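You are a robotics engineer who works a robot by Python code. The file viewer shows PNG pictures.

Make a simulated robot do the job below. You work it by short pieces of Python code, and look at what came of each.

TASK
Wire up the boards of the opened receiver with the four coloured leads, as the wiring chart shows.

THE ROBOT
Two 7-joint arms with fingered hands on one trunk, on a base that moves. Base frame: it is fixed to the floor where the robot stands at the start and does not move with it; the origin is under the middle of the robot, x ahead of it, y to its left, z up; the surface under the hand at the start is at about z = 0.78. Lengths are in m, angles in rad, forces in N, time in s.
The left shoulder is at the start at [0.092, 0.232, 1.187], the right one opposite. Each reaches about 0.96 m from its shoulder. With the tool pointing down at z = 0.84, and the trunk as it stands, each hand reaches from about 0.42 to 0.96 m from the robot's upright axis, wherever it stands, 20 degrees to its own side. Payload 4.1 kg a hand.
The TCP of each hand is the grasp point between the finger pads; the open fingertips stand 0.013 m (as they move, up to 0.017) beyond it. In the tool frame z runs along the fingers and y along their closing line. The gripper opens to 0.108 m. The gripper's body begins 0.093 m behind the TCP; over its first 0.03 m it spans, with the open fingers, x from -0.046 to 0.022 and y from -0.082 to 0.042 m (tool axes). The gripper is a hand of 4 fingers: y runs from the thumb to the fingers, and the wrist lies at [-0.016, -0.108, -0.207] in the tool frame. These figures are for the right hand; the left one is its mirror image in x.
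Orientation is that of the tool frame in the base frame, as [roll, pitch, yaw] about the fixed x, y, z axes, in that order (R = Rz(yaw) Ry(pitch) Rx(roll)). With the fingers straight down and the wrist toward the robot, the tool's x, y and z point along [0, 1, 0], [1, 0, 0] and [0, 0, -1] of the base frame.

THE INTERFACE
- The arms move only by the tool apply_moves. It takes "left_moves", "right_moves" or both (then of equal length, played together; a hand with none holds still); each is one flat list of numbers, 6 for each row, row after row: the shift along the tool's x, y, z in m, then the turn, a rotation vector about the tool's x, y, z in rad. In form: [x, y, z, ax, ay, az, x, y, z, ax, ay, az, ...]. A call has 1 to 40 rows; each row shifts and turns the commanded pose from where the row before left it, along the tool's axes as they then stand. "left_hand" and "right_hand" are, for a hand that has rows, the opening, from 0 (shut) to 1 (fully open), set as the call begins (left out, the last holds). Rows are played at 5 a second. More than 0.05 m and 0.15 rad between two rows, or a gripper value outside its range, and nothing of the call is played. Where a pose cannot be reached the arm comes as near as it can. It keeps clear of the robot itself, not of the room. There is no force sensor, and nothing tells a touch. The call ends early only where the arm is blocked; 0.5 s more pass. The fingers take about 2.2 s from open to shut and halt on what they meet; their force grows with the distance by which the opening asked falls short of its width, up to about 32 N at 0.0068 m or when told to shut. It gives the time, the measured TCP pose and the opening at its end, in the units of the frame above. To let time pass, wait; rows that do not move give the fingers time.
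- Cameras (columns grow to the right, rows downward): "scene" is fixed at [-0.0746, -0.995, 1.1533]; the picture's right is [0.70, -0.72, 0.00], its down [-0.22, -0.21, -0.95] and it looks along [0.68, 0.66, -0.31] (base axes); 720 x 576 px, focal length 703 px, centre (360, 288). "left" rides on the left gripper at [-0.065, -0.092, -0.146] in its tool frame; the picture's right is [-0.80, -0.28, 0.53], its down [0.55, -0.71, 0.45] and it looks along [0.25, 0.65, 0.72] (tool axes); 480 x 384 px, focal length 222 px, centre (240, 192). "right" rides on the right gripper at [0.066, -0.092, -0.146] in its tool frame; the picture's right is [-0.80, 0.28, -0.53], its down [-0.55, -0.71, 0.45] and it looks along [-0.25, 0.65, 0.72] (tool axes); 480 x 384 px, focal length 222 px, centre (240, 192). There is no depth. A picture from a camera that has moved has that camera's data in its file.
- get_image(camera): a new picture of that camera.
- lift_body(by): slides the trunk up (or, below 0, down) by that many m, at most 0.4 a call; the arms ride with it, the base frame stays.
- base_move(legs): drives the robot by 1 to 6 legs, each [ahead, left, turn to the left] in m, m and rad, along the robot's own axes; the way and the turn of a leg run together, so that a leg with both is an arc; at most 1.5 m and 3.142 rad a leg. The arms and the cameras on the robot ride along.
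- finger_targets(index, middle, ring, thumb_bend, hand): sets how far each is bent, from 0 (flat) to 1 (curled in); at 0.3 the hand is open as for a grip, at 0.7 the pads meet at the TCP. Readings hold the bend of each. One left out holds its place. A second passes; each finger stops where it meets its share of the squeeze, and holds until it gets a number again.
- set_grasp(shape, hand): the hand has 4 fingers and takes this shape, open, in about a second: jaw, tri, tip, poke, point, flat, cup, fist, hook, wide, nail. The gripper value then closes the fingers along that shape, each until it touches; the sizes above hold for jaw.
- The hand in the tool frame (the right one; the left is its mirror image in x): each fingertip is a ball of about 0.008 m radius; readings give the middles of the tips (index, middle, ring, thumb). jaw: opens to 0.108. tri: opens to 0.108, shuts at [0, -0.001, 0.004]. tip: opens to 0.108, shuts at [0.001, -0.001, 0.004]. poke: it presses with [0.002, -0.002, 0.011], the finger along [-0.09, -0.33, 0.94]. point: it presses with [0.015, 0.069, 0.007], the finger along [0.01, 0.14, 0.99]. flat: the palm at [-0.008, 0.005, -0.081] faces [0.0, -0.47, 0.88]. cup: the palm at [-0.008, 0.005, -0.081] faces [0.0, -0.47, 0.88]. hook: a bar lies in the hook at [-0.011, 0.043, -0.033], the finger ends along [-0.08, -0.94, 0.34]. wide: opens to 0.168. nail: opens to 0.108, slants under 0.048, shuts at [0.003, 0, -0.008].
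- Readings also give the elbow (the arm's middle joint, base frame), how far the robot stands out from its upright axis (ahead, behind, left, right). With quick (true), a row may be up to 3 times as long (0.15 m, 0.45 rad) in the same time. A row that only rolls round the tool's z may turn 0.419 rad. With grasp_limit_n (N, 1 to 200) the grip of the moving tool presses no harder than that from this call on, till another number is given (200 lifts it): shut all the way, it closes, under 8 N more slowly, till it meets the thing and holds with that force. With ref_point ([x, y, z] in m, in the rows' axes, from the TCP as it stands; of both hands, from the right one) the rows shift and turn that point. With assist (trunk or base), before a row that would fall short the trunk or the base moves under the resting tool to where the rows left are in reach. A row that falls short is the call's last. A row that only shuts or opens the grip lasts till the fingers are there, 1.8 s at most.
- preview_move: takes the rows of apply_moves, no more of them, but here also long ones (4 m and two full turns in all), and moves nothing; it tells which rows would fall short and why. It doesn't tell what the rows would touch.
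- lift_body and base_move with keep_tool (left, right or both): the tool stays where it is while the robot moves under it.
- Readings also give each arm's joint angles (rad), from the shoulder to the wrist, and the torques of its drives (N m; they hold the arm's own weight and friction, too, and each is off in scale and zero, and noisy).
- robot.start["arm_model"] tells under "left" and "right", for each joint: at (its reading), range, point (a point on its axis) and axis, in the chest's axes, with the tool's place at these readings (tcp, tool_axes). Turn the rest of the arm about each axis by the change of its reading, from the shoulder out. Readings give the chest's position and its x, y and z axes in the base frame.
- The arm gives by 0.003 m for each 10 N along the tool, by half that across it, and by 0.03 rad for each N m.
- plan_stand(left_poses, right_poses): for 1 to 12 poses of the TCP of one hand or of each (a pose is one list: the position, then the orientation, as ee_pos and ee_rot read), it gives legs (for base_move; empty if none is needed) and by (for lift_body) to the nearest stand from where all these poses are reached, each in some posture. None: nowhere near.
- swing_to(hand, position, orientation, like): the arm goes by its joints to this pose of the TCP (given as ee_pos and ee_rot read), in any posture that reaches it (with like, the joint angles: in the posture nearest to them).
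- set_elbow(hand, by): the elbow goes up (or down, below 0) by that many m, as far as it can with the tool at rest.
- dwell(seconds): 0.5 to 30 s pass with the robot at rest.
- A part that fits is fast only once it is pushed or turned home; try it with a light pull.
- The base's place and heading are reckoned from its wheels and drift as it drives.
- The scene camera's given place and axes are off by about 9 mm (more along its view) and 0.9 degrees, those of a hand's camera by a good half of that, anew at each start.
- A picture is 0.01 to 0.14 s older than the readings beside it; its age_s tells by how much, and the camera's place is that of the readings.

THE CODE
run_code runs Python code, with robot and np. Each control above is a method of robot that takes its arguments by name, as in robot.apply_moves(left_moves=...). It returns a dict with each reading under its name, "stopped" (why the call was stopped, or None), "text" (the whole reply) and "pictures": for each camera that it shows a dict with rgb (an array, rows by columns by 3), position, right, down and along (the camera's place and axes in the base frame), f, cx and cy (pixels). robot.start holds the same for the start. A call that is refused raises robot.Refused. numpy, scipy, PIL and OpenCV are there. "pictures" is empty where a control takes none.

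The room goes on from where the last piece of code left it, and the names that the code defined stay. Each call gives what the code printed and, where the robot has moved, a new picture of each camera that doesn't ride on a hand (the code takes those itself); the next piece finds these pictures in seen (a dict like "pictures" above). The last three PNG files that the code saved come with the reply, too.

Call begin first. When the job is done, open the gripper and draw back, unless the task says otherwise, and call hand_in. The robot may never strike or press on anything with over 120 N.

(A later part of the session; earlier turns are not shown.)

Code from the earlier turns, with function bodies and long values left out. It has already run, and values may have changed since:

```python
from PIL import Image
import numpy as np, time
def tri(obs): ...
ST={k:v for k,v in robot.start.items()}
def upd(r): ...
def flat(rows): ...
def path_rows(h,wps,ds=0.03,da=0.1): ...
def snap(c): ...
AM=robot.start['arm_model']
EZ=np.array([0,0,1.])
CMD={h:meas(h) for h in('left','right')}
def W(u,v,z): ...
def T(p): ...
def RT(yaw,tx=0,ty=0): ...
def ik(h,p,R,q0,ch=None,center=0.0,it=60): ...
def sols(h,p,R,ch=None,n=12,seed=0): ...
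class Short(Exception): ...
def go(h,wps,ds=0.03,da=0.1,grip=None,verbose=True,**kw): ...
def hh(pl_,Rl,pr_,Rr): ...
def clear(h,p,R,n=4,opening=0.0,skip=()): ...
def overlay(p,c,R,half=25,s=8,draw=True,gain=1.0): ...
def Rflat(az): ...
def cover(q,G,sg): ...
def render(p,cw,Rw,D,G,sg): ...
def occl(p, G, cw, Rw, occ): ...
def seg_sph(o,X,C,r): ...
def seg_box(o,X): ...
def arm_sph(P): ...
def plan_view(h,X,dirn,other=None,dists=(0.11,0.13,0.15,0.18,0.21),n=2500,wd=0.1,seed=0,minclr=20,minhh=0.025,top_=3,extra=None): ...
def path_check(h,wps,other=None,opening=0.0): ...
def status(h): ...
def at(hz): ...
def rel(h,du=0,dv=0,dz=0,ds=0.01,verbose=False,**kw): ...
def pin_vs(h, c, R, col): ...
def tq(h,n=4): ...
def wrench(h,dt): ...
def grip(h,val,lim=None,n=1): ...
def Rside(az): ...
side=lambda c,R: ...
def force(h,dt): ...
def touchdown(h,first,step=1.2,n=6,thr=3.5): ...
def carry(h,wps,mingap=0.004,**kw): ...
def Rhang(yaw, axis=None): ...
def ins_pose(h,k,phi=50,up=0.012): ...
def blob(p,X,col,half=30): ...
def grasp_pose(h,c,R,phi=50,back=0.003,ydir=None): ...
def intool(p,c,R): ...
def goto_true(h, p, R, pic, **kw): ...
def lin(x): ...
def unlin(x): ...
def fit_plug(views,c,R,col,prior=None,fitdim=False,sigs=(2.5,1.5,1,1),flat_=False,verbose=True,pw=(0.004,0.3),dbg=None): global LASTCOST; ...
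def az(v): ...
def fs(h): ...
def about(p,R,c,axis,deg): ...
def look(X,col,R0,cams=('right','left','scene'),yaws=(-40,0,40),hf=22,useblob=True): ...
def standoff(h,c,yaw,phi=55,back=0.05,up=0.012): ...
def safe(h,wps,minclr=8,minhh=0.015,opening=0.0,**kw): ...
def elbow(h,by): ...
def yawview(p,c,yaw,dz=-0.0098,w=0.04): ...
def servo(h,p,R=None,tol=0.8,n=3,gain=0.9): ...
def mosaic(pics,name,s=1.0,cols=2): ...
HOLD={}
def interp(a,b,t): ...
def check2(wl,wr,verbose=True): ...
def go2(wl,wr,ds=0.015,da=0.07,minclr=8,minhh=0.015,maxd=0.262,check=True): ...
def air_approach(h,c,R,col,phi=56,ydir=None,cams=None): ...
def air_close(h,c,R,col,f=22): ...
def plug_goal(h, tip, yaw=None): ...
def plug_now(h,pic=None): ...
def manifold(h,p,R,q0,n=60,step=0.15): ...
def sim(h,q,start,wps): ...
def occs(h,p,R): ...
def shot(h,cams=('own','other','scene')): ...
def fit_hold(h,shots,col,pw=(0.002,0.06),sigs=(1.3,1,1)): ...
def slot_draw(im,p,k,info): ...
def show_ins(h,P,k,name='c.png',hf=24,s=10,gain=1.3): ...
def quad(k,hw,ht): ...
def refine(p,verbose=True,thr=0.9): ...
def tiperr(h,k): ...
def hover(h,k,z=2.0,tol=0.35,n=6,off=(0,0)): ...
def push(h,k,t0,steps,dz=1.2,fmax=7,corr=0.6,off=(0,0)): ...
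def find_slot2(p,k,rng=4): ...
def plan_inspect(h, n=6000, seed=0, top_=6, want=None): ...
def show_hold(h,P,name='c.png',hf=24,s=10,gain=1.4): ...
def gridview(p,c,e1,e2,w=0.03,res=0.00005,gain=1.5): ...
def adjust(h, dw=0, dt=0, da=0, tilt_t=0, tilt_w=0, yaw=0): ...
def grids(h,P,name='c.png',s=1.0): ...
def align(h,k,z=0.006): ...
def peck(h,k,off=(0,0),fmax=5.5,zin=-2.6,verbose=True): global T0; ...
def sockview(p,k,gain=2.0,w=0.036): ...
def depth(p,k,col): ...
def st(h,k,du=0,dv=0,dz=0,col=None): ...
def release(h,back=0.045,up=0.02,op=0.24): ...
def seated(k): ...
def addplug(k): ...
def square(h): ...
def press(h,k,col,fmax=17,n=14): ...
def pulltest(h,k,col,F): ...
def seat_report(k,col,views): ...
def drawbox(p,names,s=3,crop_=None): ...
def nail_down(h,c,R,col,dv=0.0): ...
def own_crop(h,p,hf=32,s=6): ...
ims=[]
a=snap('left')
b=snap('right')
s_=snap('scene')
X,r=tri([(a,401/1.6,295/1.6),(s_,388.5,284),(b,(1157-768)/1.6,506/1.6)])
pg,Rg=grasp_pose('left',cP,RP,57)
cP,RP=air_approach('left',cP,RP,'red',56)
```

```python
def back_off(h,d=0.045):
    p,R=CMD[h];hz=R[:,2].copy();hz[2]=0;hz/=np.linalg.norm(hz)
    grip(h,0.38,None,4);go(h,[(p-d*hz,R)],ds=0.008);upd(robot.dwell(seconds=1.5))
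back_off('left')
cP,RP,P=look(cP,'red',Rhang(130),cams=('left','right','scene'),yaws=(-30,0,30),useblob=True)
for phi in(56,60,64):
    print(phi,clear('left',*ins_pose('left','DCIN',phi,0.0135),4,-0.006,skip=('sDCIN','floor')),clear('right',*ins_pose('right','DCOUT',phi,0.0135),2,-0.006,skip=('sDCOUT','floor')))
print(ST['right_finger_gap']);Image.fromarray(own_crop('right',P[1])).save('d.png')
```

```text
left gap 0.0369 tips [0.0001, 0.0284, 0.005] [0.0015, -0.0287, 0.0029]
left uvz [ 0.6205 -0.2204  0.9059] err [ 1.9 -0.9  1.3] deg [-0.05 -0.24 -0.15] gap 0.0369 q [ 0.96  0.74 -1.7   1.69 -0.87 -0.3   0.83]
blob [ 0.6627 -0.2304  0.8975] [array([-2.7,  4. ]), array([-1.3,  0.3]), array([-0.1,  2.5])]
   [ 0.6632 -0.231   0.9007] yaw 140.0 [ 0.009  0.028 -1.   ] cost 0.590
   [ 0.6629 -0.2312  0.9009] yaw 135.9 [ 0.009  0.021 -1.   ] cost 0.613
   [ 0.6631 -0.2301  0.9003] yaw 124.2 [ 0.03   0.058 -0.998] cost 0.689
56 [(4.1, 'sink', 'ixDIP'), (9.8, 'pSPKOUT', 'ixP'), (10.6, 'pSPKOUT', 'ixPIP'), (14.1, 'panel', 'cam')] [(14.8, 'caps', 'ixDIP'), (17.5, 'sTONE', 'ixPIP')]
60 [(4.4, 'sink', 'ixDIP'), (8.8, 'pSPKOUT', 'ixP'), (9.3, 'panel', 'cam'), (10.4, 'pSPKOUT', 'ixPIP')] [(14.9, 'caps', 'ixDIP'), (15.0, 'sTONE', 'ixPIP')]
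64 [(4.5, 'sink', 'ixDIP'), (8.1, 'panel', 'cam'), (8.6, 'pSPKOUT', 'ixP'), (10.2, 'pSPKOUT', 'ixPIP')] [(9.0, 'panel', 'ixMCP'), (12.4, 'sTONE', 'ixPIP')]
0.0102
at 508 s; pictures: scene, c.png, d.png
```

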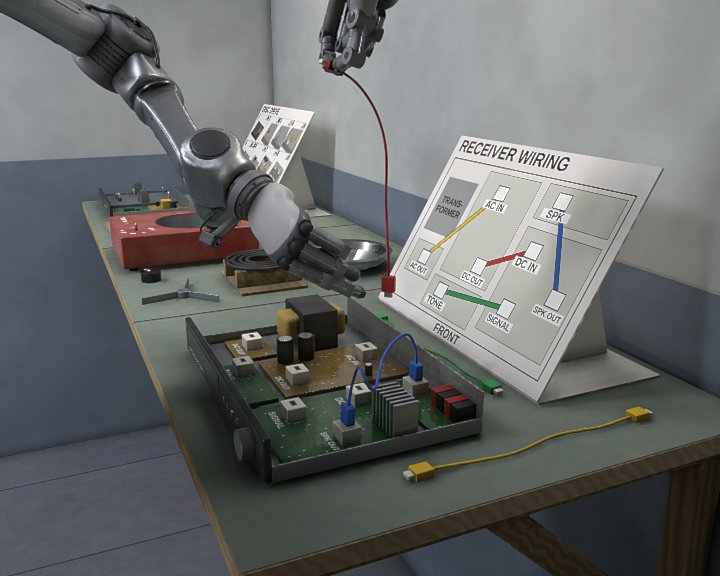

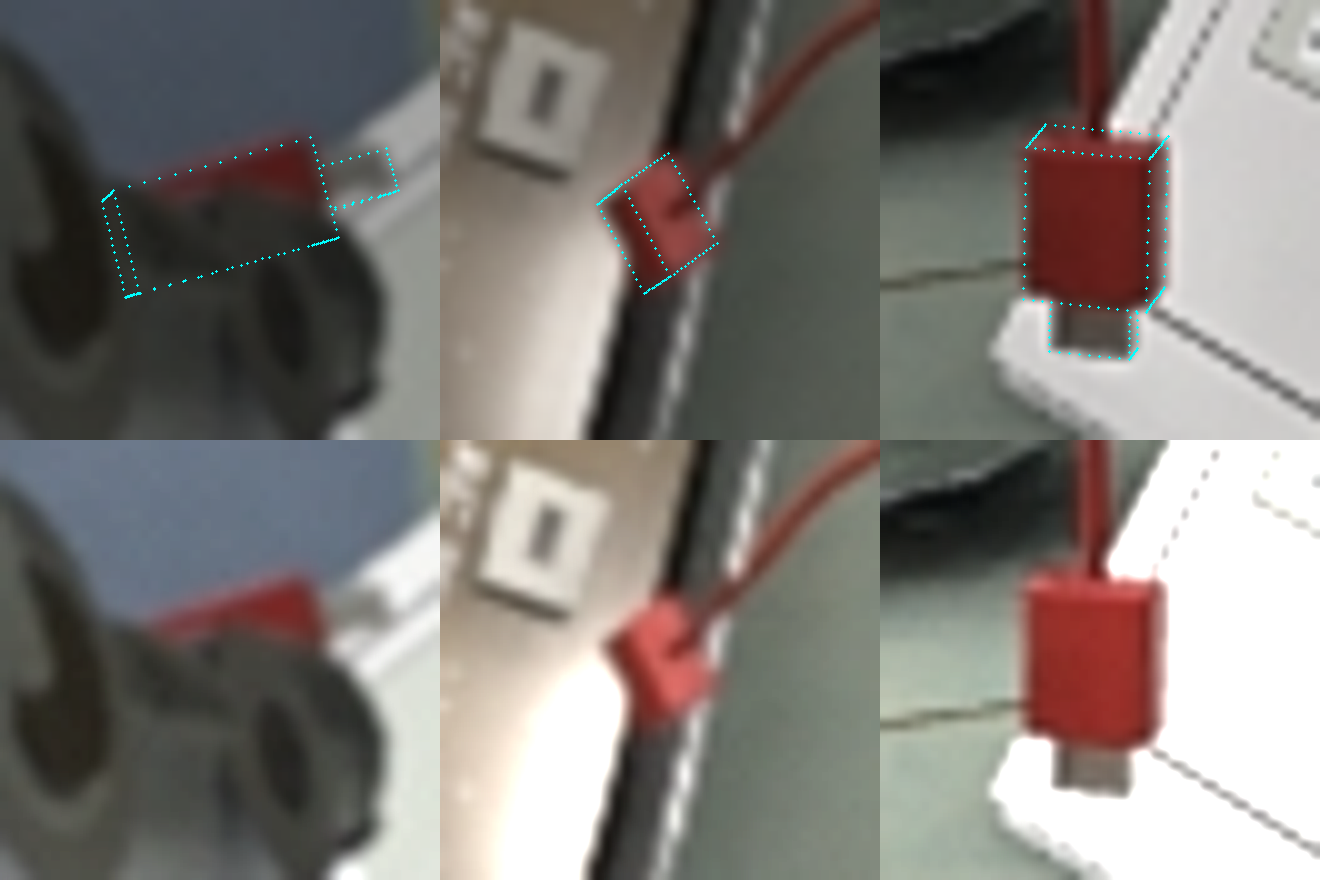

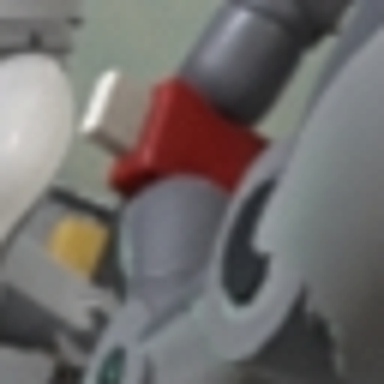

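```python
for d in(-20,-28,-35):
    print(d,sim('right',ST['right_joint angles'],CMD['right'],[about(*CMD['right'],cP,EZ,d)]))
    pg,Rg=grasp_pose('left',cP,Rhang(140+d),63);hz=Rg[:,2].copy();hz[2]=0;hz/=np.linalg.norm(hz)
    print('   ',sim('left',ST['left_joint angles'],CMD['left'],[(pg-0.04*hz,Rg),(pg,Rg)]),clear('left',pg-0.04*hz,Rg,2))
```

```text
-20 (0.14, array([ 1.23,  0.77, -1.06,  1.49, -1.23,  1.11,  2.87]), array([ 0.47, -0.62,  1.29]))
    (0.6, array([ 0.96,  0.37, -1.74,  1.61, -0.36, -1.31,  0.69]), array([0.43, 0.09, 1.12])) [(66.3, 'panel', 'cam'), (67.3, 'pSPK', 'ixDIP')]
-28 (-1.0, array([ 1.32,  0.83, -1.23,  1.55, -1.2 ,  0.92,  3.  ]), array([ 0.47, -0.63,  1.32]))
    (0.73, array([ 0.97,  0.44, -1.76,  1.65, -0.43, -1.17,  0.69]), array([0.43, 0.12, 1.13])) [(66.4, 'panel', 'cam'), (71.1, 'pSPK', 'ixDIP')]
-35 (-1.0, array([ 1.62,  0.89, -1.69,  1.63, -0.92,  0.58,  3.  ]), array([ 0.47, -0.62,  1.42]))
    (0.74, array([ 0.98,  0.5 , -1.77,  1.66, -0.49, -1.03,  0.7 ]), array([0.43, 0.14, 1.14])) [(65.8, 'panel', 'cam'), (74.7, 'pSPK', 'ixT')]
at 508 s; pictures: none, as the robot has not moved
```

```python
safe('left',[(CMD['left'][0]+W(-.01,.012,0.006),RT(-85,0,60))],ds=0.01)
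safe('right',[about(*CMD['right'],cP,EZ,-18)],ds=0.01,da=0.05);upd(robot.dwell(seconds=1.5))
cP,RP,P=look(cP,'red',Rhang(122),cams=('left','right','scene'),yaws=(-12,12),useblob=True)
import shutil;shutil.copy('c.png','d.png')
cP,RP=air_approach('left',cP,RP,'red',63)
```

```text
left clear (70.7, 'trafo', 'thIP') hands (0.134, 'palm2', 'ixT') joint margin 0.68 [ 1.   0.7 -1.8  1.8 -0.6 -0.9  0.7]
left uvz [ 0.6102 -0.2094  0.9112] err [ 1.6 -1.9  0.6] deg [ 0.02  0.01 -0.22] gap 0.037 q [ 0.97  0.66 -1.82  1.85 -0.6  -0.9   0.71]
right clear (292.5, 'chart', 'rP') hands (0.136, 'palm2', 'ixT') joint margin 0.18 [ 1.2  0.8 -1.1  1.5 -1.2  1.1  2.8]
right uvz [ 0.5979 -0.214   1.1461] err [-0.7 -5.   1.1] deg [ 0.29  0.26 -0.04] gap 0.0101 q [ 1.22  0.78 -1.06  1.5  -1.21  1.12  2.83]
blob [ 0.6637 -0.2299  0.8997] [array([-0. ,  0.3]), array([-0.1,  0.2]), array([ 0.1, -0. ])]
   [ 0.6637 -0.2306  0.8998] yaw 127.7 [-0.014 -0.019 -1.   ] cost 0.536
   [ 0.6637 -0.2306  0.8998] yaw 127.5 [-0.015 -0.018 -1.   ] cost 0.539
left clear (62.5, 'pSPK', 'ixT') hands (0.135, 'palm2', 'thT') joint margin 0.51 [ 0.9  0.2 -1.7  1.6 -0.3 -1.5  0.7]
left uvz [ 0.6301 -0.2584  0.9077] err [-0.3 -2.1  1.7] deg [ 0.   -0.   -0.06] gap 0.0369 q [ 0.89  0.25 -1.67  1.6  -0.34 -1.5   0.65]
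  to go [ 2.3  3.4 -0.6]
  to go [-0.3  1.3  0.5]
  to go [ 0.3 -0.2 -0.7]
px [928, 219] cost/px 0.520
plug moved [ 4.8 -0.3 -1.1] yaw 127.7 -> 118.0
left gap 0.0245 tips [-0.0004, 0.0189, 0.0032] [0.0012, -0.0204, 0.0027]
  to go [ 5.2 -0.4 -1.8]
  to go [ 0.2 -0.1 -0.7]
plug in tool [-4.2  0.2  4.8] want [-3.7  0.   4.4]
at 521 s; pictures: scene, d.png, c.png
```

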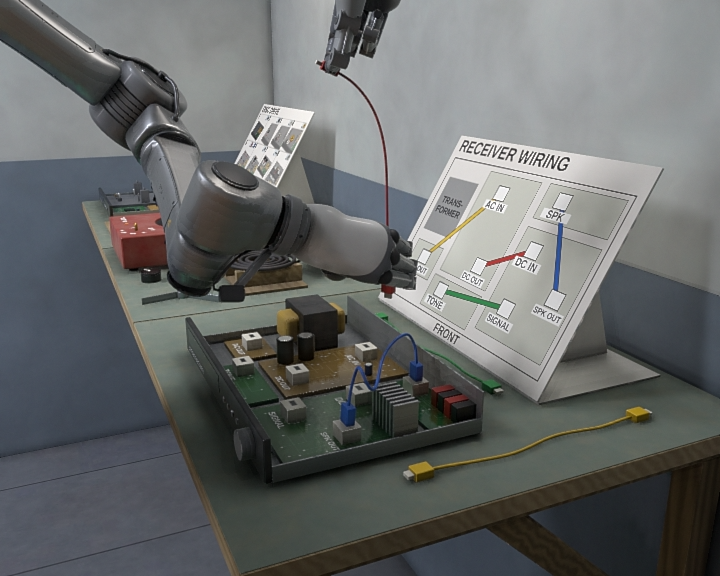

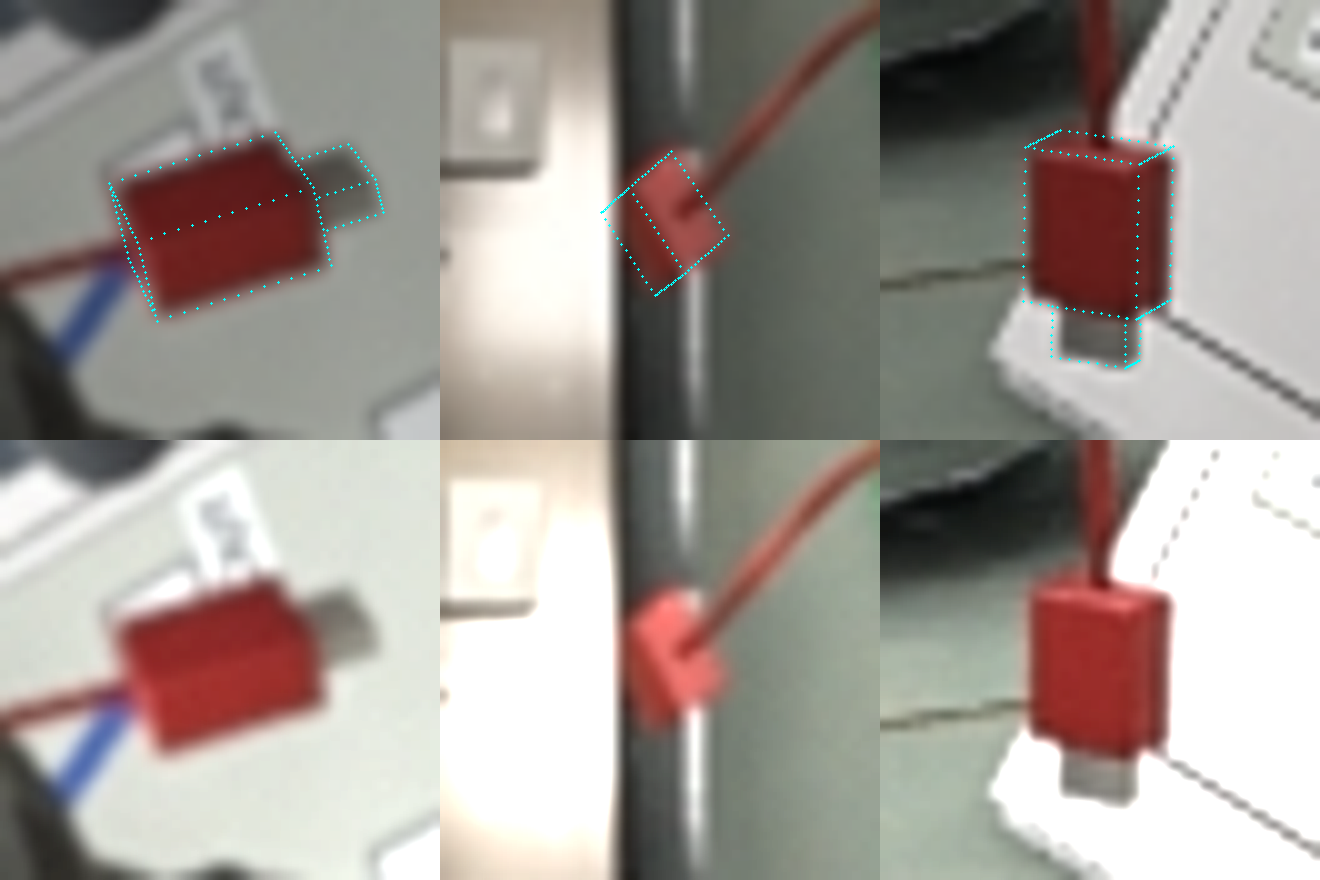

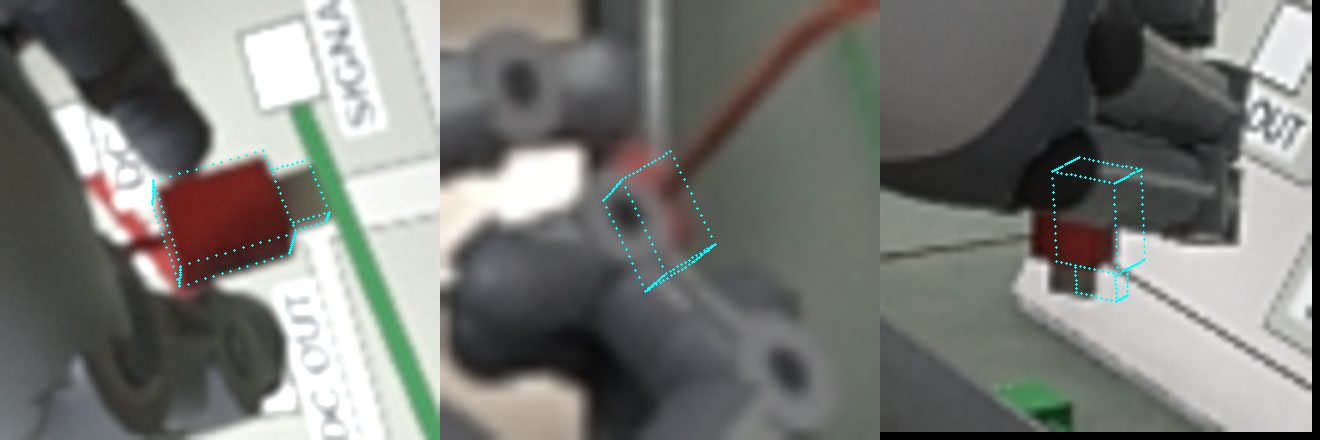

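```python
import inspect
print(T(cP), az(RP[:,1]))
print({k:(v if k!='pictures' else None) for k,v in ST.items()}.keys())
```

```text
[ 0.6685 -0.2309  0.8986] 28.103973050396867
dict_keys(['stopped', 'text', 't', 'left_ee_pos', 'left_ee_rot', 'left_finger_gap', 'left_shape', 'left_bend', 'left_fingertips', 'left_joint angles', 'left_joint torques', 'left_elbow', 'right_ee_pos', 'right_ee_rot', 'right_finger_gap', 'right_shape', 'right_bend', 'right_fingertips', 'right_joint angles', 'right_joint torques', 'right_elbow', 'trunk travel left (down, up)', 'robot x, y, heading', 'stands out', 'chest position', 'chest axes', 'pictures', 'arm_model', "right joints allow a turn about the tool's z of", "left joints allow a turn about the tool's z of", 'right hand out of reach, approached as far as the arm can'])
at 521 s; pictures: none, as the robot has not moved
```

```python
cP=W(.6637,-.2306,.8998); RP=Rhang(127.6)
pg,Rg=grasp_pose('left',cP,RP,63)
b=servo('left',pg,n=3)
P=[b,snap('right'),snap('scene')];refine(P[1],False)
print('plug in tool',(intool(b,cP,RP)[0]*1000).round(1),'want',(Rg.T@(cP-pg)*1000).round(1))
mosaic([overlay(P[0],cP,RP,44,5,gain=1.3),overlay(P[1],cP,RP,22,10),overlay(P[2],cP,RP,36,6)]+[overlay(P[0],cP,RP,44,5,False,gain=1.3),overlay(P[1],cP,RP,22,10,False),overlay(P[2],cP,RP,36,6,False)],'c.png',1,3)
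```

```text
to go [-4.7  0.1  0.5]
  to go [ 0.3 -0.5  1.4]
  to go [-0.5 -0.9 -0.7]
  to go [-0.1  1.  -0.4]
plug in tool [-3.6 -0.9  5.1] want [-3.7  0.   4.4]
at 523 s; pictures: scene, c.png
```

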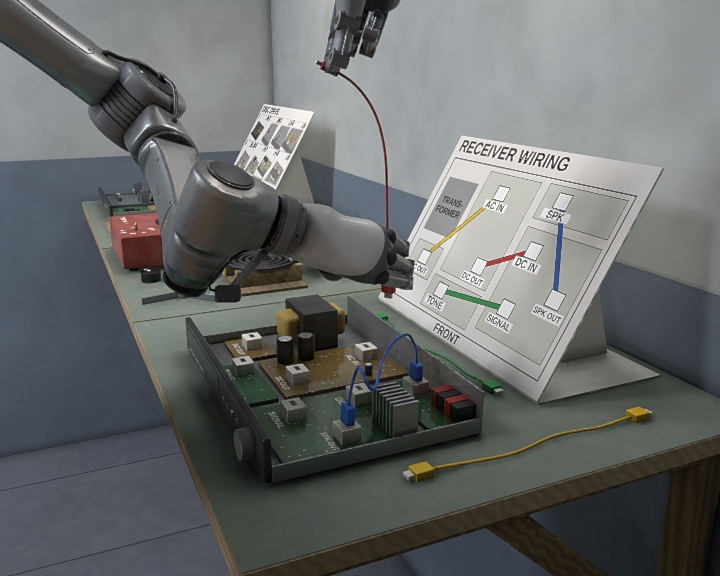

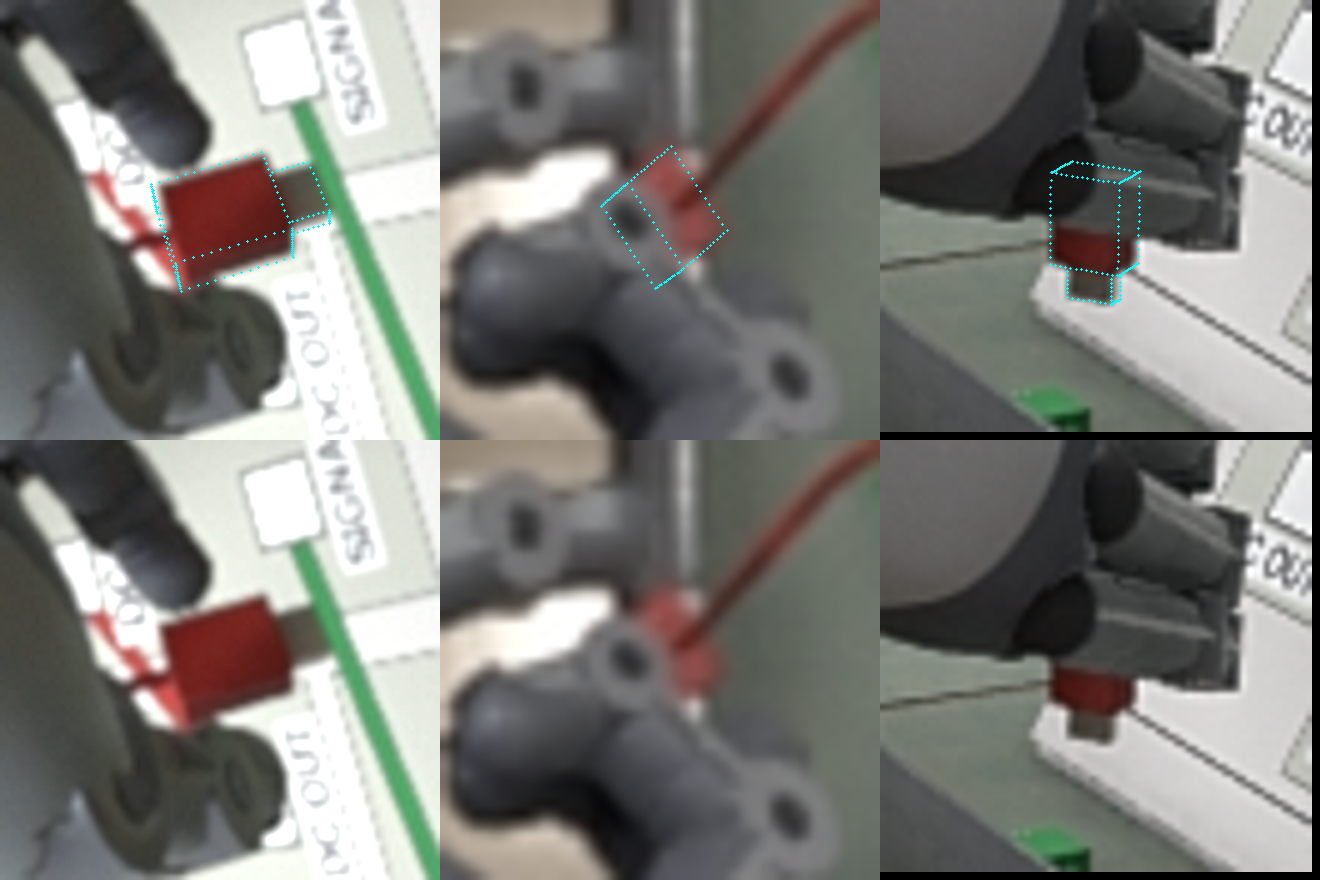

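```python
air_close('left',cP,RP,'red'); print(ST['left_finger_gap'],ST['right_finger_gap'])
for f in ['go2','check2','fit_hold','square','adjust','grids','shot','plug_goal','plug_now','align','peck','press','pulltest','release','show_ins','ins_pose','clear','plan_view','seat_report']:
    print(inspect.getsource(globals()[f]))
```

```text
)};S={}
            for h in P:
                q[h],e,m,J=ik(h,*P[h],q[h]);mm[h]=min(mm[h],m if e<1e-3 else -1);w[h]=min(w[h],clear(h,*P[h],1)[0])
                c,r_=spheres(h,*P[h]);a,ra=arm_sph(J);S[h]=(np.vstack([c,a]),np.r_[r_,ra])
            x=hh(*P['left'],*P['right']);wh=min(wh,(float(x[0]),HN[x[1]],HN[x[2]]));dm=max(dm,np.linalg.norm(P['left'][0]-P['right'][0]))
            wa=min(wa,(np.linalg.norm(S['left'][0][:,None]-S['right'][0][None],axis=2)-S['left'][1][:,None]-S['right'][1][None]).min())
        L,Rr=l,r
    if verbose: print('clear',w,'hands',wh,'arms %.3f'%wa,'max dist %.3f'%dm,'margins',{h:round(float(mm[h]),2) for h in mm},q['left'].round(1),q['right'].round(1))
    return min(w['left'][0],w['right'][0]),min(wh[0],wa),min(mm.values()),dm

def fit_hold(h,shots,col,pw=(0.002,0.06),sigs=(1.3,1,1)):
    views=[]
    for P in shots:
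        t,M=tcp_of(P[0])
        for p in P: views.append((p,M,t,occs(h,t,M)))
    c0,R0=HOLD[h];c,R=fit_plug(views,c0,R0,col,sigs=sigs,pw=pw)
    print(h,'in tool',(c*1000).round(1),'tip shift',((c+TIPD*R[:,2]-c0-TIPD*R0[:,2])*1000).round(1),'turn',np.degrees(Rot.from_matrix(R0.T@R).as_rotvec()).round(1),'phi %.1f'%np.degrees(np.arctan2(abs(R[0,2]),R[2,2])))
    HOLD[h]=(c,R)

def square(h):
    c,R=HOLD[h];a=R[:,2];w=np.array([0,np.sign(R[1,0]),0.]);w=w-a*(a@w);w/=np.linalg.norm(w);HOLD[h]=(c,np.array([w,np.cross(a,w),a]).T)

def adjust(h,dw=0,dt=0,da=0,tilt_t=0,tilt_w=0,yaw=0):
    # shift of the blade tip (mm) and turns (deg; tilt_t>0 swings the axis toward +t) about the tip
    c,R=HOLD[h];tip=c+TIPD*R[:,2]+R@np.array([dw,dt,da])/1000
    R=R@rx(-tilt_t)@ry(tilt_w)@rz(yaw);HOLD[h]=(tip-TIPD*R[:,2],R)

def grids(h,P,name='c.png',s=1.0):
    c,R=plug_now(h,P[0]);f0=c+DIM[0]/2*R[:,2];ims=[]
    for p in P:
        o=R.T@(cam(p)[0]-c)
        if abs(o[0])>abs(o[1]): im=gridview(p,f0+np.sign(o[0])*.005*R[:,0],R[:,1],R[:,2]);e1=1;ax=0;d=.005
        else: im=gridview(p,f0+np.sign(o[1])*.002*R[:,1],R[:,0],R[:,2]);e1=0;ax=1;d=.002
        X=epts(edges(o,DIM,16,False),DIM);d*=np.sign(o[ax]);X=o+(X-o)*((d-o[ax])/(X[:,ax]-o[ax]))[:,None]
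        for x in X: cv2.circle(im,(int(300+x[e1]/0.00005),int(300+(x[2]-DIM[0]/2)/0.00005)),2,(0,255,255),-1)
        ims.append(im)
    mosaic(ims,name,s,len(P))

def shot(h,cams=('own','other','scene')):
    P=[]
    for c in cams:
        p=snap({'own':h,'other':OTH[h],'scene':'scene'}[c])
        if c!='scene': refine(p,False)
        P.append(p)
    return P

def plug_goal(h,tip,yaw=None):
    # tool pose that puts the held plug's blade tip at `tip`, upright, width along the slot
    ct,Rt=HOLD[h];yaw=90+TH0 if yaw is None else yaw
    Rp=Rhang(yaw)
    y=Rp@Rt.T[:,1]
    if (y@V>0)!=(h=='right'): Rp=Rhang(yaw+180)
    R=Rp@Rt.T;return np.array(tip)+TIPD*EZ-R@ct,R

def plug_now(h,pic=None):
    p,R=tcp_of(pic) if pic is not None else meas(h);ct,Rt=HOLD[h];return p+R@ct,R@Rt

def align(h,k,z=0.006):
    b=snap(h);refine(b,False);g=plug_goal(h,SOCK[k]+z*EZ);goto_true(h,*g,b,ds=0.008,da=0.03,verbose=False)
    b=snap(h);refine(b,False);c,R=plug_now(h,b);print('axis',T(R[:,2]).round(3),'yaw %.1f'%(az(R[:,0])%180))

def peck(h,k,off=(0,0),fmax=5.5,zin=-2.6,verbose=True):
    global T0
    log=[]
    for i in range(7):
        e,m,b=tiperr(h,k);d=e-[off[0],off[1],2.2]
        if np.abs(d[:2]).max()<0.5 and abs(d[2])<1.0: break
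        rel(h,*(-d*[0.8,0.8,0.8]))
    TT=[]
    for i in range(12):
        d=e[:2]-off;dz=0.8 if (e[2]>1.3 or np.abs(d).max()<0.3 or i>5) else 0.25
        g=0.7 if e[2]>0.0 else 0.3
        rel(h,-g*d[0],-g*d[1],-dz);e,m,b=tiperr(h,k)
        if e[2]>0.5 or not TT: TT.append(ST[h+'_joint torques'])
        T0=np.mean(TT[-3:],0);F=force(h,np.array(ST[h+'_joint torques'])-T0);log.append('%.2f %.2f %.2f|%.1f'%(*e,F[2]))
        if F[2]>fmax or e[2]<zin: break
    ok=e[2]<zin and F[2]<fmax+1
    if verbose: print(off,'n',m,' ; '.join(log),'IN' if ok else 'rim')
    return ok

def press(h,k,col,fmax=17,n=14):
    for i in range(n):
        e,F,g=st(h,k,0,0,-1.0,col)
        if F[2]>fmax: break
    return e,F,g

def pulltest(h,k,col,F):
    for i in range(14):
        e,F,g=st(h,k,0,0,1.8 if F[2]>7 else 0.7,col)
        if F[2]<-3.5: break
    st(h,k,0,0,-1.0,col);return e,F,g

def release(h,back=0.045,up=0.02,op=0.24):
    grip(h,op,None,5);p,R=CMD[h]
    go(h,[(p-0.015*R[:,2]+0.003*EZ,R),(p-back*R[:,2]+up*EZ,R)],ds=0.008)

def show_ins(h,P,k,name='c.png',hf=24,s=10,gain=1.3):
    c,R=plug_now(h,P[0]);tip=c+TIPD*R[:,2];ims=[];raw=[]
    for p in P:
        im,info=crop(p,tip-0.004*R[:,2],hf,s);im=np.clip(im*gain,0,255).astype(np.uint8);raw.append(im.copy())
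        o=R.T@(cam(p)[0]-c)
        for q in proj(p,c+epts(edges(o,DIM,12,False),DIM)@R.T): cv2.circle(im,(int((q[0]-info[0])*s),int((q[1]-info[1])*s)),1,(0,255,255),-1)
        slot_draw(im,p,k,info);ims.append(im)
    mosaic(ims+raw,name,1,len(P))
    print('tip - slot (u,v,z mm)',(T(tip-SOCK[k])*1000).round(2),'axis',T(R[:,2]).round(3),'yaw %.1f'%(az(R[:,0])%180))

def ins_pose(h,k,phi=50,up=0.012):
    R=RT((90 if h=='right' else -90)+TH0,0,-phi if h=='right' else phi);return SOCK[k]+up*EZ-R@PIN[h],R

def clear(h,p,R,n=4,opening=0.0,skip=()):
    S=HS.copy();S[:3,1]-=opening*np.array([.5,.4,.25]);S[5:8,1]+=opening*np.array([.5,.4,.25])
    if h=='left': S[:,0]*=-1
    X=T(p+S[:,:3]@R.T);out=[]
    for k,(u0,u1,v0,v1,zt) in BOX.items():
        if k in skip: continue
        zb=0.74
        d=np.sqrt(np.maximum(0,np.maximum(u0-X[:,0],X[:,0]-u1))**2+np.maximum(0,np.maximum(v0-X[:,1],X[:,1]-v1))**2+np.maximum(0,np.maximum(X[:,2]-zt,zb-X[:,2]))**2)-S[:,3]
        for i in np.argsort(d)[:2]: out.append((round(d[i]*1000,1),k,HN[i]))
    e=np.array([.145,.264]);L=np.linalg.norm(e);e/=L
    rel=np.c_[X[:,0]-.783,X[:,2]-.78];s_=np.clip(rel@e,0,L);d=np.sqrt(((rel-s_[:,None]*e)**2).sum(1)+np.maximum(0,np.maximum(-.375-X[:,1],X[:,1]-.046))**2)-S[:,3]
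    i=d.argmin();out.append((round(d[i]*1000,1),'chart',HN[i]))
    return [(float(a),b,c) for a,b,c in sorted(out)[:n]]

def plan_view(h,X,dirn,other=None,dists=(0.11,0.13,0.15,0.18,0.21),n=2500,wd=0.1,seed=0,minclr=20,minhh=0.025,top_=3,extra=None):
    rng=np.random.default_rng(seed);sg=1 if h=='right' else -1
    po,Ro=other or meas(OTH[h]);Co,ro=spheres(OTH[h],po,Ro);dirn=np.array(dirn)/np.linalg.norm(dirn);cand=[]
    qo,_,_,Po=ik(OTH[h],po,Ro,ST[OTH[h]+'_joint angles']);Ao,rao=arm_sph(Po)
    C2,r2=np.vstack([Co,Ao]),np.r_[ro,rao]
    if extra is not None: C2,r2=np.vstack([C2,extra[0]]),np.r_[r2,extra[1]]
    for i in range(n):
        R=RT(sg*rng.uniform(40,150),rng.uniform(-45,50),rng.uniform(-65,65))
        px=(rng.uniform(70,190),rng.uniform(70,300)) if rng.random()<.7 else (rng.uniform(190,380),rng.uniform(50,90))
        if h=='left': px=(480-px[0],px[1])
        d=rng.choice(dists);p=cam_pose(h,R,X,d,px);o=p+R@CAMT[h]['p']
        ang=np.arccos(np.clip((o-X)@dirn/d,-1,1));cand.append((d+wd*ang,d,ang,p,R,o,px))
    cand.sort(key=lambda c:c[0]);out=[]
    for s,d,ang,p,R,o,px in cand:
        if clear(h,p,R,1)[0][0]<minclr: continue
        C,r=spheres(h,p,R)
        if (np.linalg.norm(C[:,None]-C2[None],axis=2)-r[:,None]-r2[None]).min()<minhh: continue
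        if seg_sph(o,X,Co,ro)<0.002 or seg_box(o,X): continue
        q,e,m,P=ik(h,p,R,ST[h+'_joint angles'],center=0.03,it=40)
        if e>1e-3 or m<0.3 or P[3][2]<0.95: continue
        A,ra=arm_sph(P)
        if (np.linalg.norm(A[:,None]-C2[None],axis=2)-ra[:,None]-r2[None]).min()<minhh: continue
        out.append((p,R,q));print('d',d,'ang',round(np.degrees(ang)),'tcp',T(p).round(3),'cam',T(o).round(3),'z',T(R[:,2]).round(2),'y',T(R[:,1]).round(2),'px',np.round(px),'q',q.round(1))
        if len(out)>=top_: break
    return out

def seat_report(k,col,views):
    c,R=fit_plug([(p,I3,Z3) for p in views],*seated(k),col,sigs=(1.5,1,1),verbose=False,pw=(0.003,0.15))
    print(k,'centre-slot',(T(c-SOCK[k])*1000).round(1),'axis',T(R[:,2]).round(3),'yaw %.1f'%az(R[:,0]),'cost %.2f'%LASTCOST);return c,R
at 527 s; pictures: scene, c.png
```

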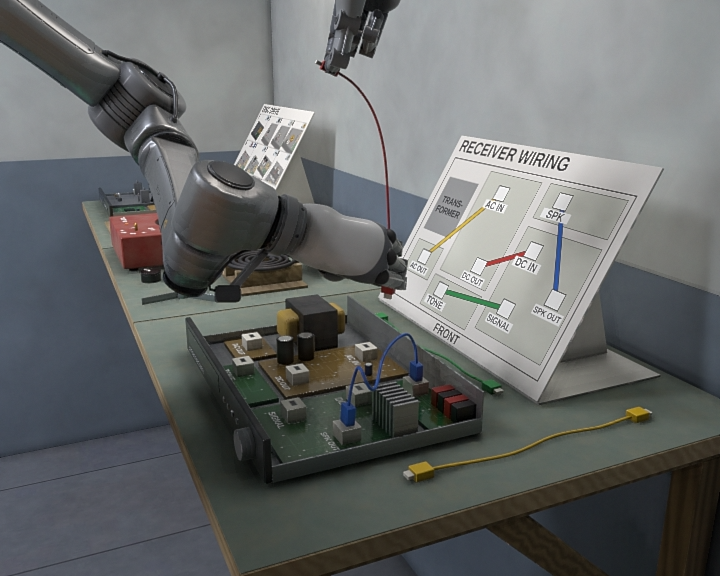

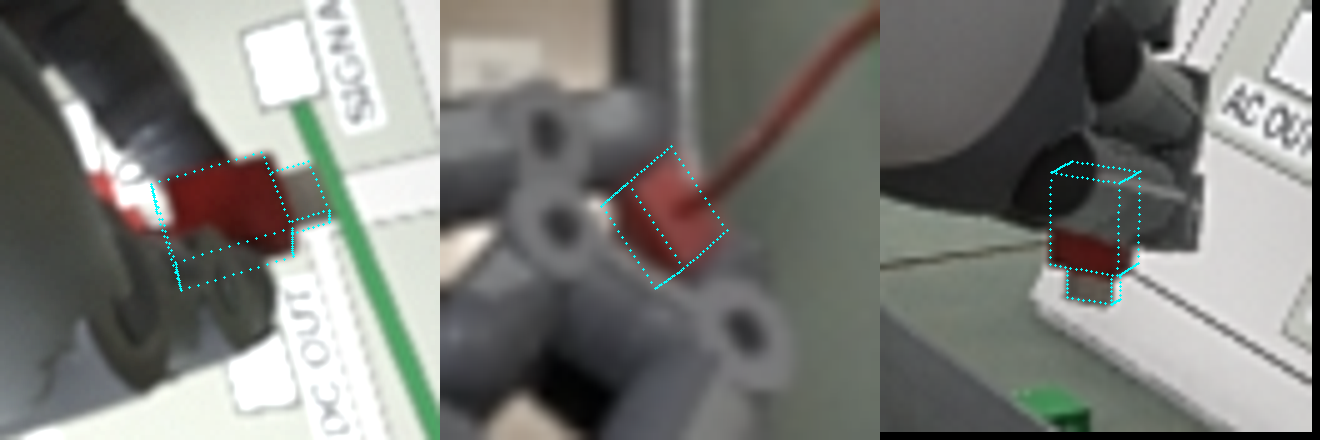

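```python
print(ST['left_finger_gap'],ST['right_finger_gap'])
for h in ['left','right']:
    print(h,T(CMD[h][0]),np.round(ST[h+'_joint angles'],2),T(np.array(ST[h+'_elbow'])),T(CMD[h][1][:,1]).round(2),T(CMD[h][1][:,2]).round(2))
print(HOLD['left'])
```

```text
0.0086 0.0099
left [ 0.661  -0.2316  0.9044] [ 0.91  0.32 -1.66  1.58 -0.33 -1.42  0.66] [0.4192 0.0759 1.099 ] [ 0.61 -0.79  0.01] [ 0.7   0.54 -0.47]
right [ 0.5987 -0.209   1.145 ] [ 1.22  0.78 -1.05  1.5  -1.2   1.13  2.83] [ 0.4659 -0.6226  1.2845] [0.31 0.95 0.  ] [-0.33  0.11 -0.94]
(array([-0.0036, -0.0009,  0.0051]), array([[ 0.0073,  0.4751, -0.8799],
       [-1.    , -0.0011, -0.0089],
       [-0.0052,  0.8799,  0.4751]]))
at 527 s; pictures: none, as the robot has not moved
```

```python
wl=[(W(.64,-.16,.95),RT(-75,0,48)),(W(.62,-.13,1.05),RT(-95,0,10)),(W(.60,-.17,1.15),RT(-110,0,-25))]
wr=[(W(.60,-.28,1.13),RT(85,0,5)),(W(.61,-.31,1.05),RT(95,0,-20)),(W(.63,-.29,.98),RT(105,0,-45))]
for n in (1,2,3): print(check2(wl[:n],wr[:n]))
for h,w in (('left',wl),('right',wr)): print(sim(h,ST[h+'_joint angles'],CMD[h],w))
print(AM['left']['range'],AM['right']['range'])
```

```text
clear {'left': (70.0, 'rear', 'ixT'), 'right': (286.7, 'pSPK', 'thT')} hands (0.076, 'palm', 'ixT') arms 0.076 max dist 0.242 margins {'left': 0.53, 'right': 0.21} [ 1.   0.8 -1.7  2.  -0.2 -0.9  0.6] [ 1.2  0.9 -1.   1.6 -1.3  1.2  2.5]
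(70.0, 0.076, np.float64(0.20867736461522846), np.float64(0.24225783456707545))
clear {'left': (70.0, 'rear', 'ixT'), 'right': (205.5, 'pSPK', 'thT')} hands (0.046, 'palm', 'ixPIP') arms 0.046 max dist 0.242 margins {'left': 0.0, 'right': 0.21} [ 2.   0.7 -2.6  2.   1.1  0.3  0.3] [ 1.   1.  -1.   1.8 -1.6  0.9  2.2]
(70.0, np.float64(0.04566149287399772), np.float64(0.0), np.float64(0.24225783456707545))
clear {'left': (70.0, 'rear', 'ixT'), 'right': (132.1, 'pSPK', 'thT')} hands (0.046, 'palm', 'ixPIP') arms 0.046 max dist 0.242 margins {'left': -1.0, 'right': 0.21} [ 2.   0.5 -2.6  1.3  0.3  1.3  1.4] [ 0.8  0.9 -1.   1.8 -1.7  0.5  1.8]
(70.0, np.float64(0.04566149287399772), -1, np.float64(0.24225783456707545))
(-1.0, array([ 2.01,  0.5 , -2.57,  1.29,  0.26,  1.31,  1.39]), array([0.48, 0.04, 1.5 ]))
(0.2, array([ 0.76,  0.95, -1.04,  1.78, -1.74,  0.47,  1.79]), array([ 0.36, -0.71,  1.18]))
[[-1.15192, 2.96706], [-0.40143, 2.56563], [-2.56563, 2.56563], [0.03491, 2.51327], [-2.86234, 2.86234], [-2.00713, 2.00713], [-3.00197, 3.00197]] [[-1.15192, 2.96706], [-0.40143, 2.56563], [-2.56563, 2.56563], [0.03491, 2.51327], [-2.86234, 2.86234], [-2.00713, 2.00713], [-3.00197, 3.00197]]
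at 527 s; pictures: none, as the robot has not moved
```

```python
rows,_,_=path_rows('left',wl,0.03,0.1)
r=robot.preview_move(left_moves=flat(rows));print(len(rows),r['text'][:1500])
for w in wl:
    print([(round(m,2),q.round(1),T(P[3]).round(2)) for m,q,P in sols('left',*w)])
```

```text
20 every row is in reach
left fingertips at the last pose, as now bent (base frame): [[0.481, -0.389, 1.148], [0.519, -0.404, 1.205], [0.536, -0.415, 1.205], [0.501, -0.371, 1.149]]
[(np.float64(0.52), array([ 0.7,  0.7, -1.3,  2. , -0.1, -0.9,  0.1]), array([0.35, 0.22, 1.1 ]))]
[(np.float64(0.89), array([ 1.3,  1. , -1.4,  1.6, -1.2,  0.8,  2.1]), array([0.43, 0.25, 1.32])), (np.float64(0.5), array([ 1.1,  0.9, -1.1,  2. ,  1.5, -1. , -0.5]), array([0.41, 0.26, 1.26]))]
[(np.float64(0.56), array([ 1.6,  0.7, -1.7,  1.1, -0.5,  1.4,  1.9]), array([0.49, 0.12, 1.38])), (np.float64(0.45), array([ 1.4,  0.7, -1.1,  1.4,  2.3, -1.6, -0.7]), array([0.49, 0.14, 1.33])), (np.float64(0.07), array([ 2.1,  0.3, -2.5,  1.2, -2.8, -1.4, -1.6]), array([ 0.47, -0.03,  1.52]))]
at 527 s; pictures: scene
```

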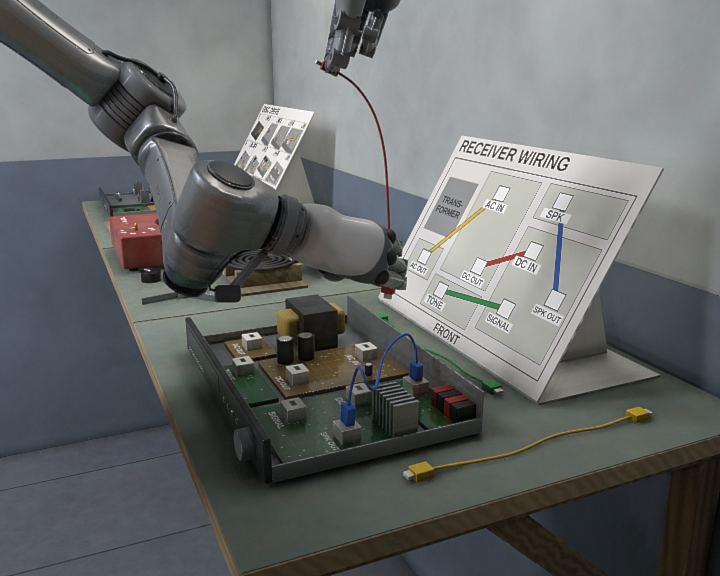

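```python
go2(wl[:1],wr[:1])
print(np.round(ST['left_joint angles'],2))
rows,_,_=path_rows('left',wl[1:],0.015,0.07);print(robot.preview_move(left_moves=flat(rows))['text'][:200])
go2(wl[1:2],wr[1:2],check=False)
for h in ['left','right']: print(h,np.round(ST[h+'_joint angles'],2),T(np.array(ST[h+'_elbow'])),ST[h+'_finger_gap'])
```

```text
clear {'left': (70.0, 'rear', 'ixT'), 'right': (286.7, 'pSPK', 'thT')} hands (0.076, 'palm', 'ixT') arms 0.076 max dist 0.242 margins {'left': 0.53, 'right': 0.21} [ 1.   0.8 -1.7  2.  -0.2 -0.9  0.6] [ 1.2  0.9 -1.   1.6 -1.3  1.2  2.5]
left uvz [ 0.6398 -0.1591  0.9501] err [-0.2  0.9  0.1] deg [-0.11  0.02 -0.16] gap 0.0081 q [ 0.99  0.78 -1.66  1.99 -0.21 -0.91  0.59]
right uvz [ 0.5984 -0.2828  1.1317] err [-1.6 -2.8  1.7] deg [ 0.51  0.17 -0.06] gap 0.0101 q [ 1.16  0.92 -1.02  1.61 -1.26  1.15  2.51]
[ 0.99  0.78 -1.66  1.99 -0.21 -0.91  0.59]
every row is in reach
left fingertips at the last pose, as now bent (base frame): [[0.481, -0.388, 1.148], [0.519, -0.404, 1.205], [0.536, -0.415, 1.204], [0.501, -0.371, 1.149]]
left uvz [ 0.6186 -0.1327  1.0525] err [-1.4 -2.7  2.5] deg [-0.   -0.43 -0.21] gap 0.008 q [ 2.04  0.74 -2.54  2.    1.09  0.27  0.26]
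right uvz [ 0.6099 -0.3138  1.052 ] err [-0.1 -3.8  2. ] deg [0.16 0.42 0.19] gap 0.0098 q [ 0.97  1.01 -1.01  1.79 -1.54  0.87  2.2 ]
left [ 2.04  0.74 -2.54  2.    1.09  0.27  0.26] [0.4491 0.1209 1.5306] 0.008
right [ 0.97  1.01 -1.01  1.79 -1.54  0.87  2.2 ] [ 0.3876 -0.7117  1.2486] 0.0098
at 534 s; pictures: scene
```

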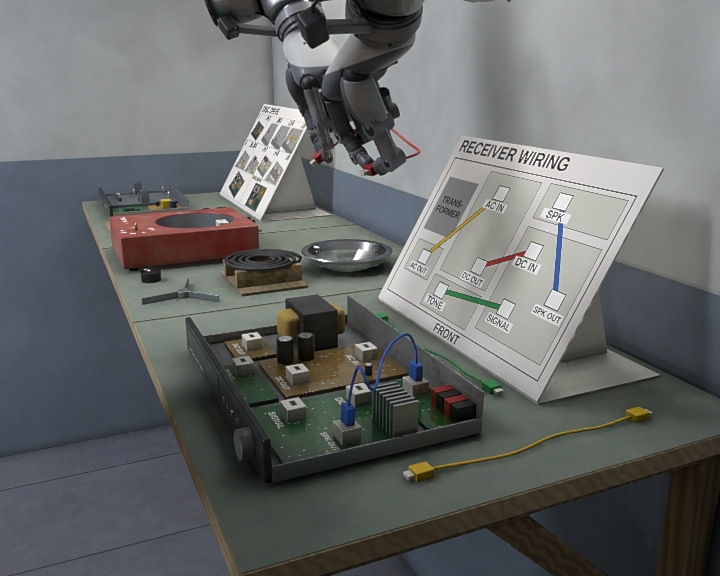

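```python
elbow('left',-0.17)
print(check2(wl[2:],wr[2:]))
```

```text
left elbow [0.4307 0.2453 1.368 ] [ 1.44  0.99 -1.67  1.66 -0.98  0.61  1.99]
clear {'left': (205.0, 'trafo', 'ixT'), 'right': (132.1, 'pSPK', 'thT')} hands (0.052, 'ixPIP', 'rMCP') arms 0.052 max dist 0.210 margins {'left': 0.55, 'right': 0.7} [ 1.6  0.7 -1.7  1.1 -0.5  1.5  1.9] [ 0.8  1.  -1.   1.8 -1.7  0.5  1.8]
(132.1, np.float64(0.05181086925303141), np.float64(0.5452960383423548), np.float64(0.21023796041628634))
at 536 s; pictures: scene
```

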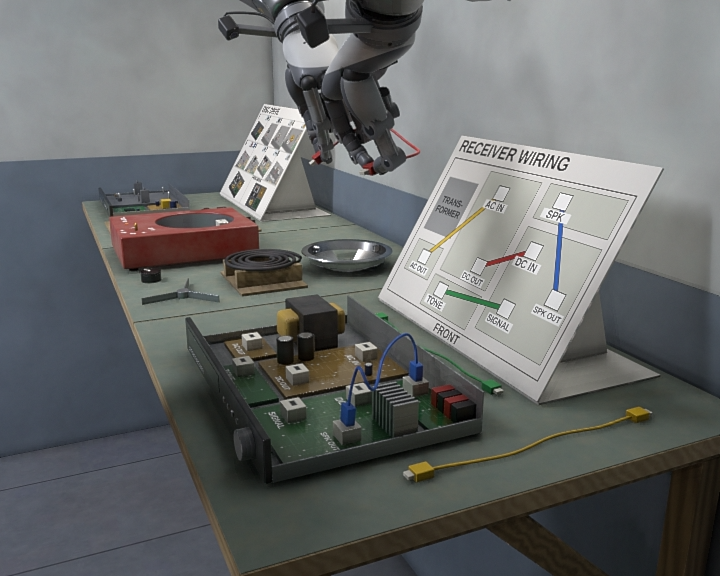

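```python
go2(wl[2:],wr[2:])
P=[snap('left'),snap('right')]
mosaic([p['rgb'] for p in P],'c.png',1.5,2)
```

```text
clear {'left': (205.0, 'trafo', 'ixT'), 'right': (132.1, 'pSPK', 'thT')} hands (0.052, 'ixPIP', 'rMCP') arms 0.052 max dist 0.210 margins {'left': 0.55, 'right': 0.7} [ 1.6  0.7 -1.7  1.1 -0.5  1.5  1.9] [ 0.8  1.  -1.   1.8 -1.7  0.5  1.8]
left uvz [ 0.5994 -0.1702  1.1524] err [-0.6 -0.2  2.4] deg [ 0.29 -0.06 -0.19] gap 0.008 q [ 1.58  0.68 -1.67  1.16 -0.55  1.45  1.93]
right uvz [ 0.6299 -0.2953  0.981 ] err [-0.1 -5.3  1. ] deg [ 0.48  0.03 -0.01] gap 0.0098 q [ 0.75  0.96 -1.01  1.8  -1.74  0.48  1.79]
at 539 s; pictures: scene, c.png
```

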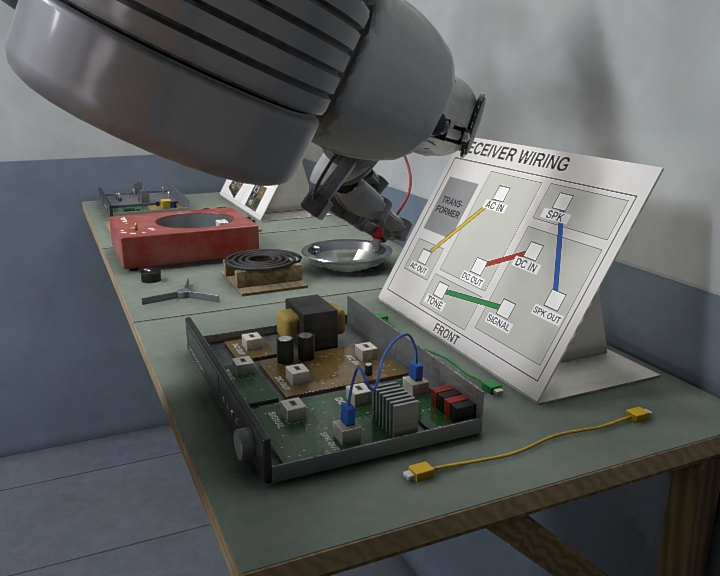

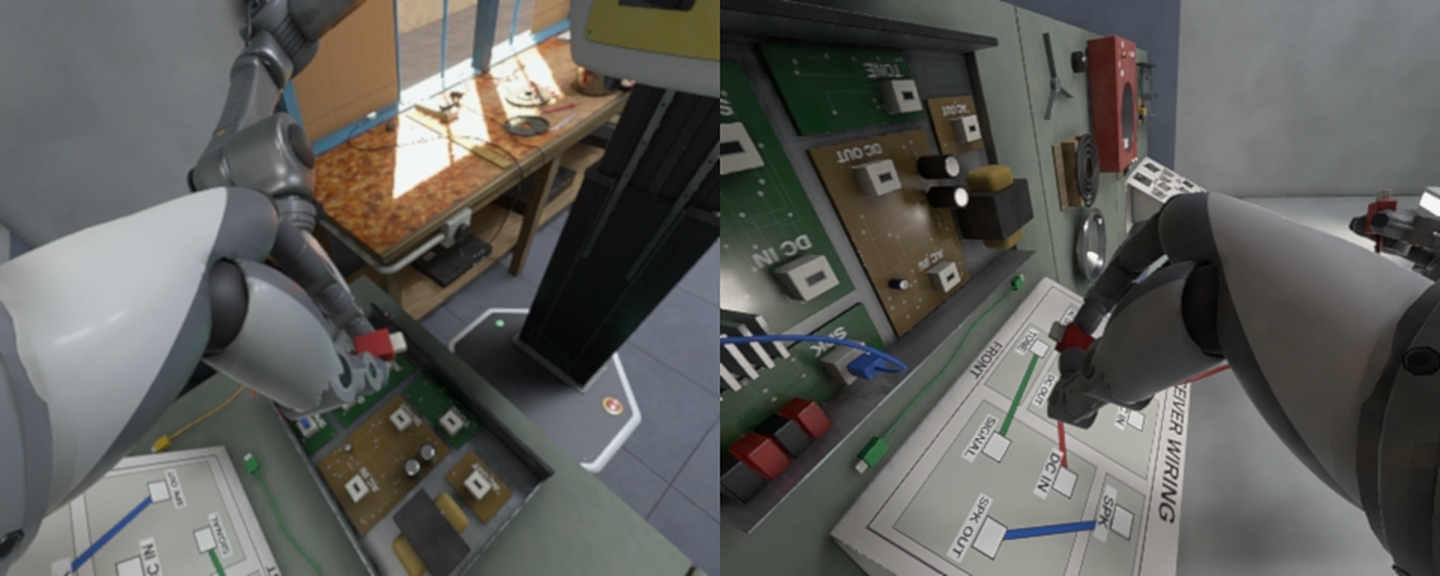

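```python
safe('right',[(W(.645,-.225,.945),RT(110,0,-58))],ds=0.012,da=0.06)
grip('right',0.4,None,6)
p,R=CMD['right']
safe('right',[(p-0.05*R[:,2]-0.015*EZ,R)],ds=0.008)
upd(robot.dwell(seconds=4))
P=[snap('left'),snap('right')]
mosaic([p['rgb'] for p in P],'c.png',1.5,2)
```

```text
right clear (108.1, 'rear', 'thT') hands (0.087, 'ixT', 'rMCP') joint margin 0.74 [ 0.7  0.8 -1.1  1.7 -1.7  0.3  1.5]
right uvz [ 0.6427 -0.2283  0.9467] err [-2.3 -3.3  1.7] deg [0.56 0.4  0.15] gap 0.0098 q [ 0.7   0.79 -1.08  1.67 -1.71  0.26  1.48]
right gap 0.0432 tips [0.0007, 0.0293, -0.0082] [-0.0012, -0.0298, -0.0093]
right clear (110.1, 'rear', 'thT') hands (0.105, 'ixT', 'rMCP') joint margin 0.70 [ 0.6  0.8 -1.   1.8 -1.9  0.3  1.7]
right uvz [ 0.6038 -0.2422  0.9576] err [-1.3 -2.7  1.1] deg [0.46 0.3  0.13] gap 0.0432 q [ 0.61  0.84 -0.98  1.82 -1.92  0.34  1.67]
at 551 s; pictures: scene, c.png
```

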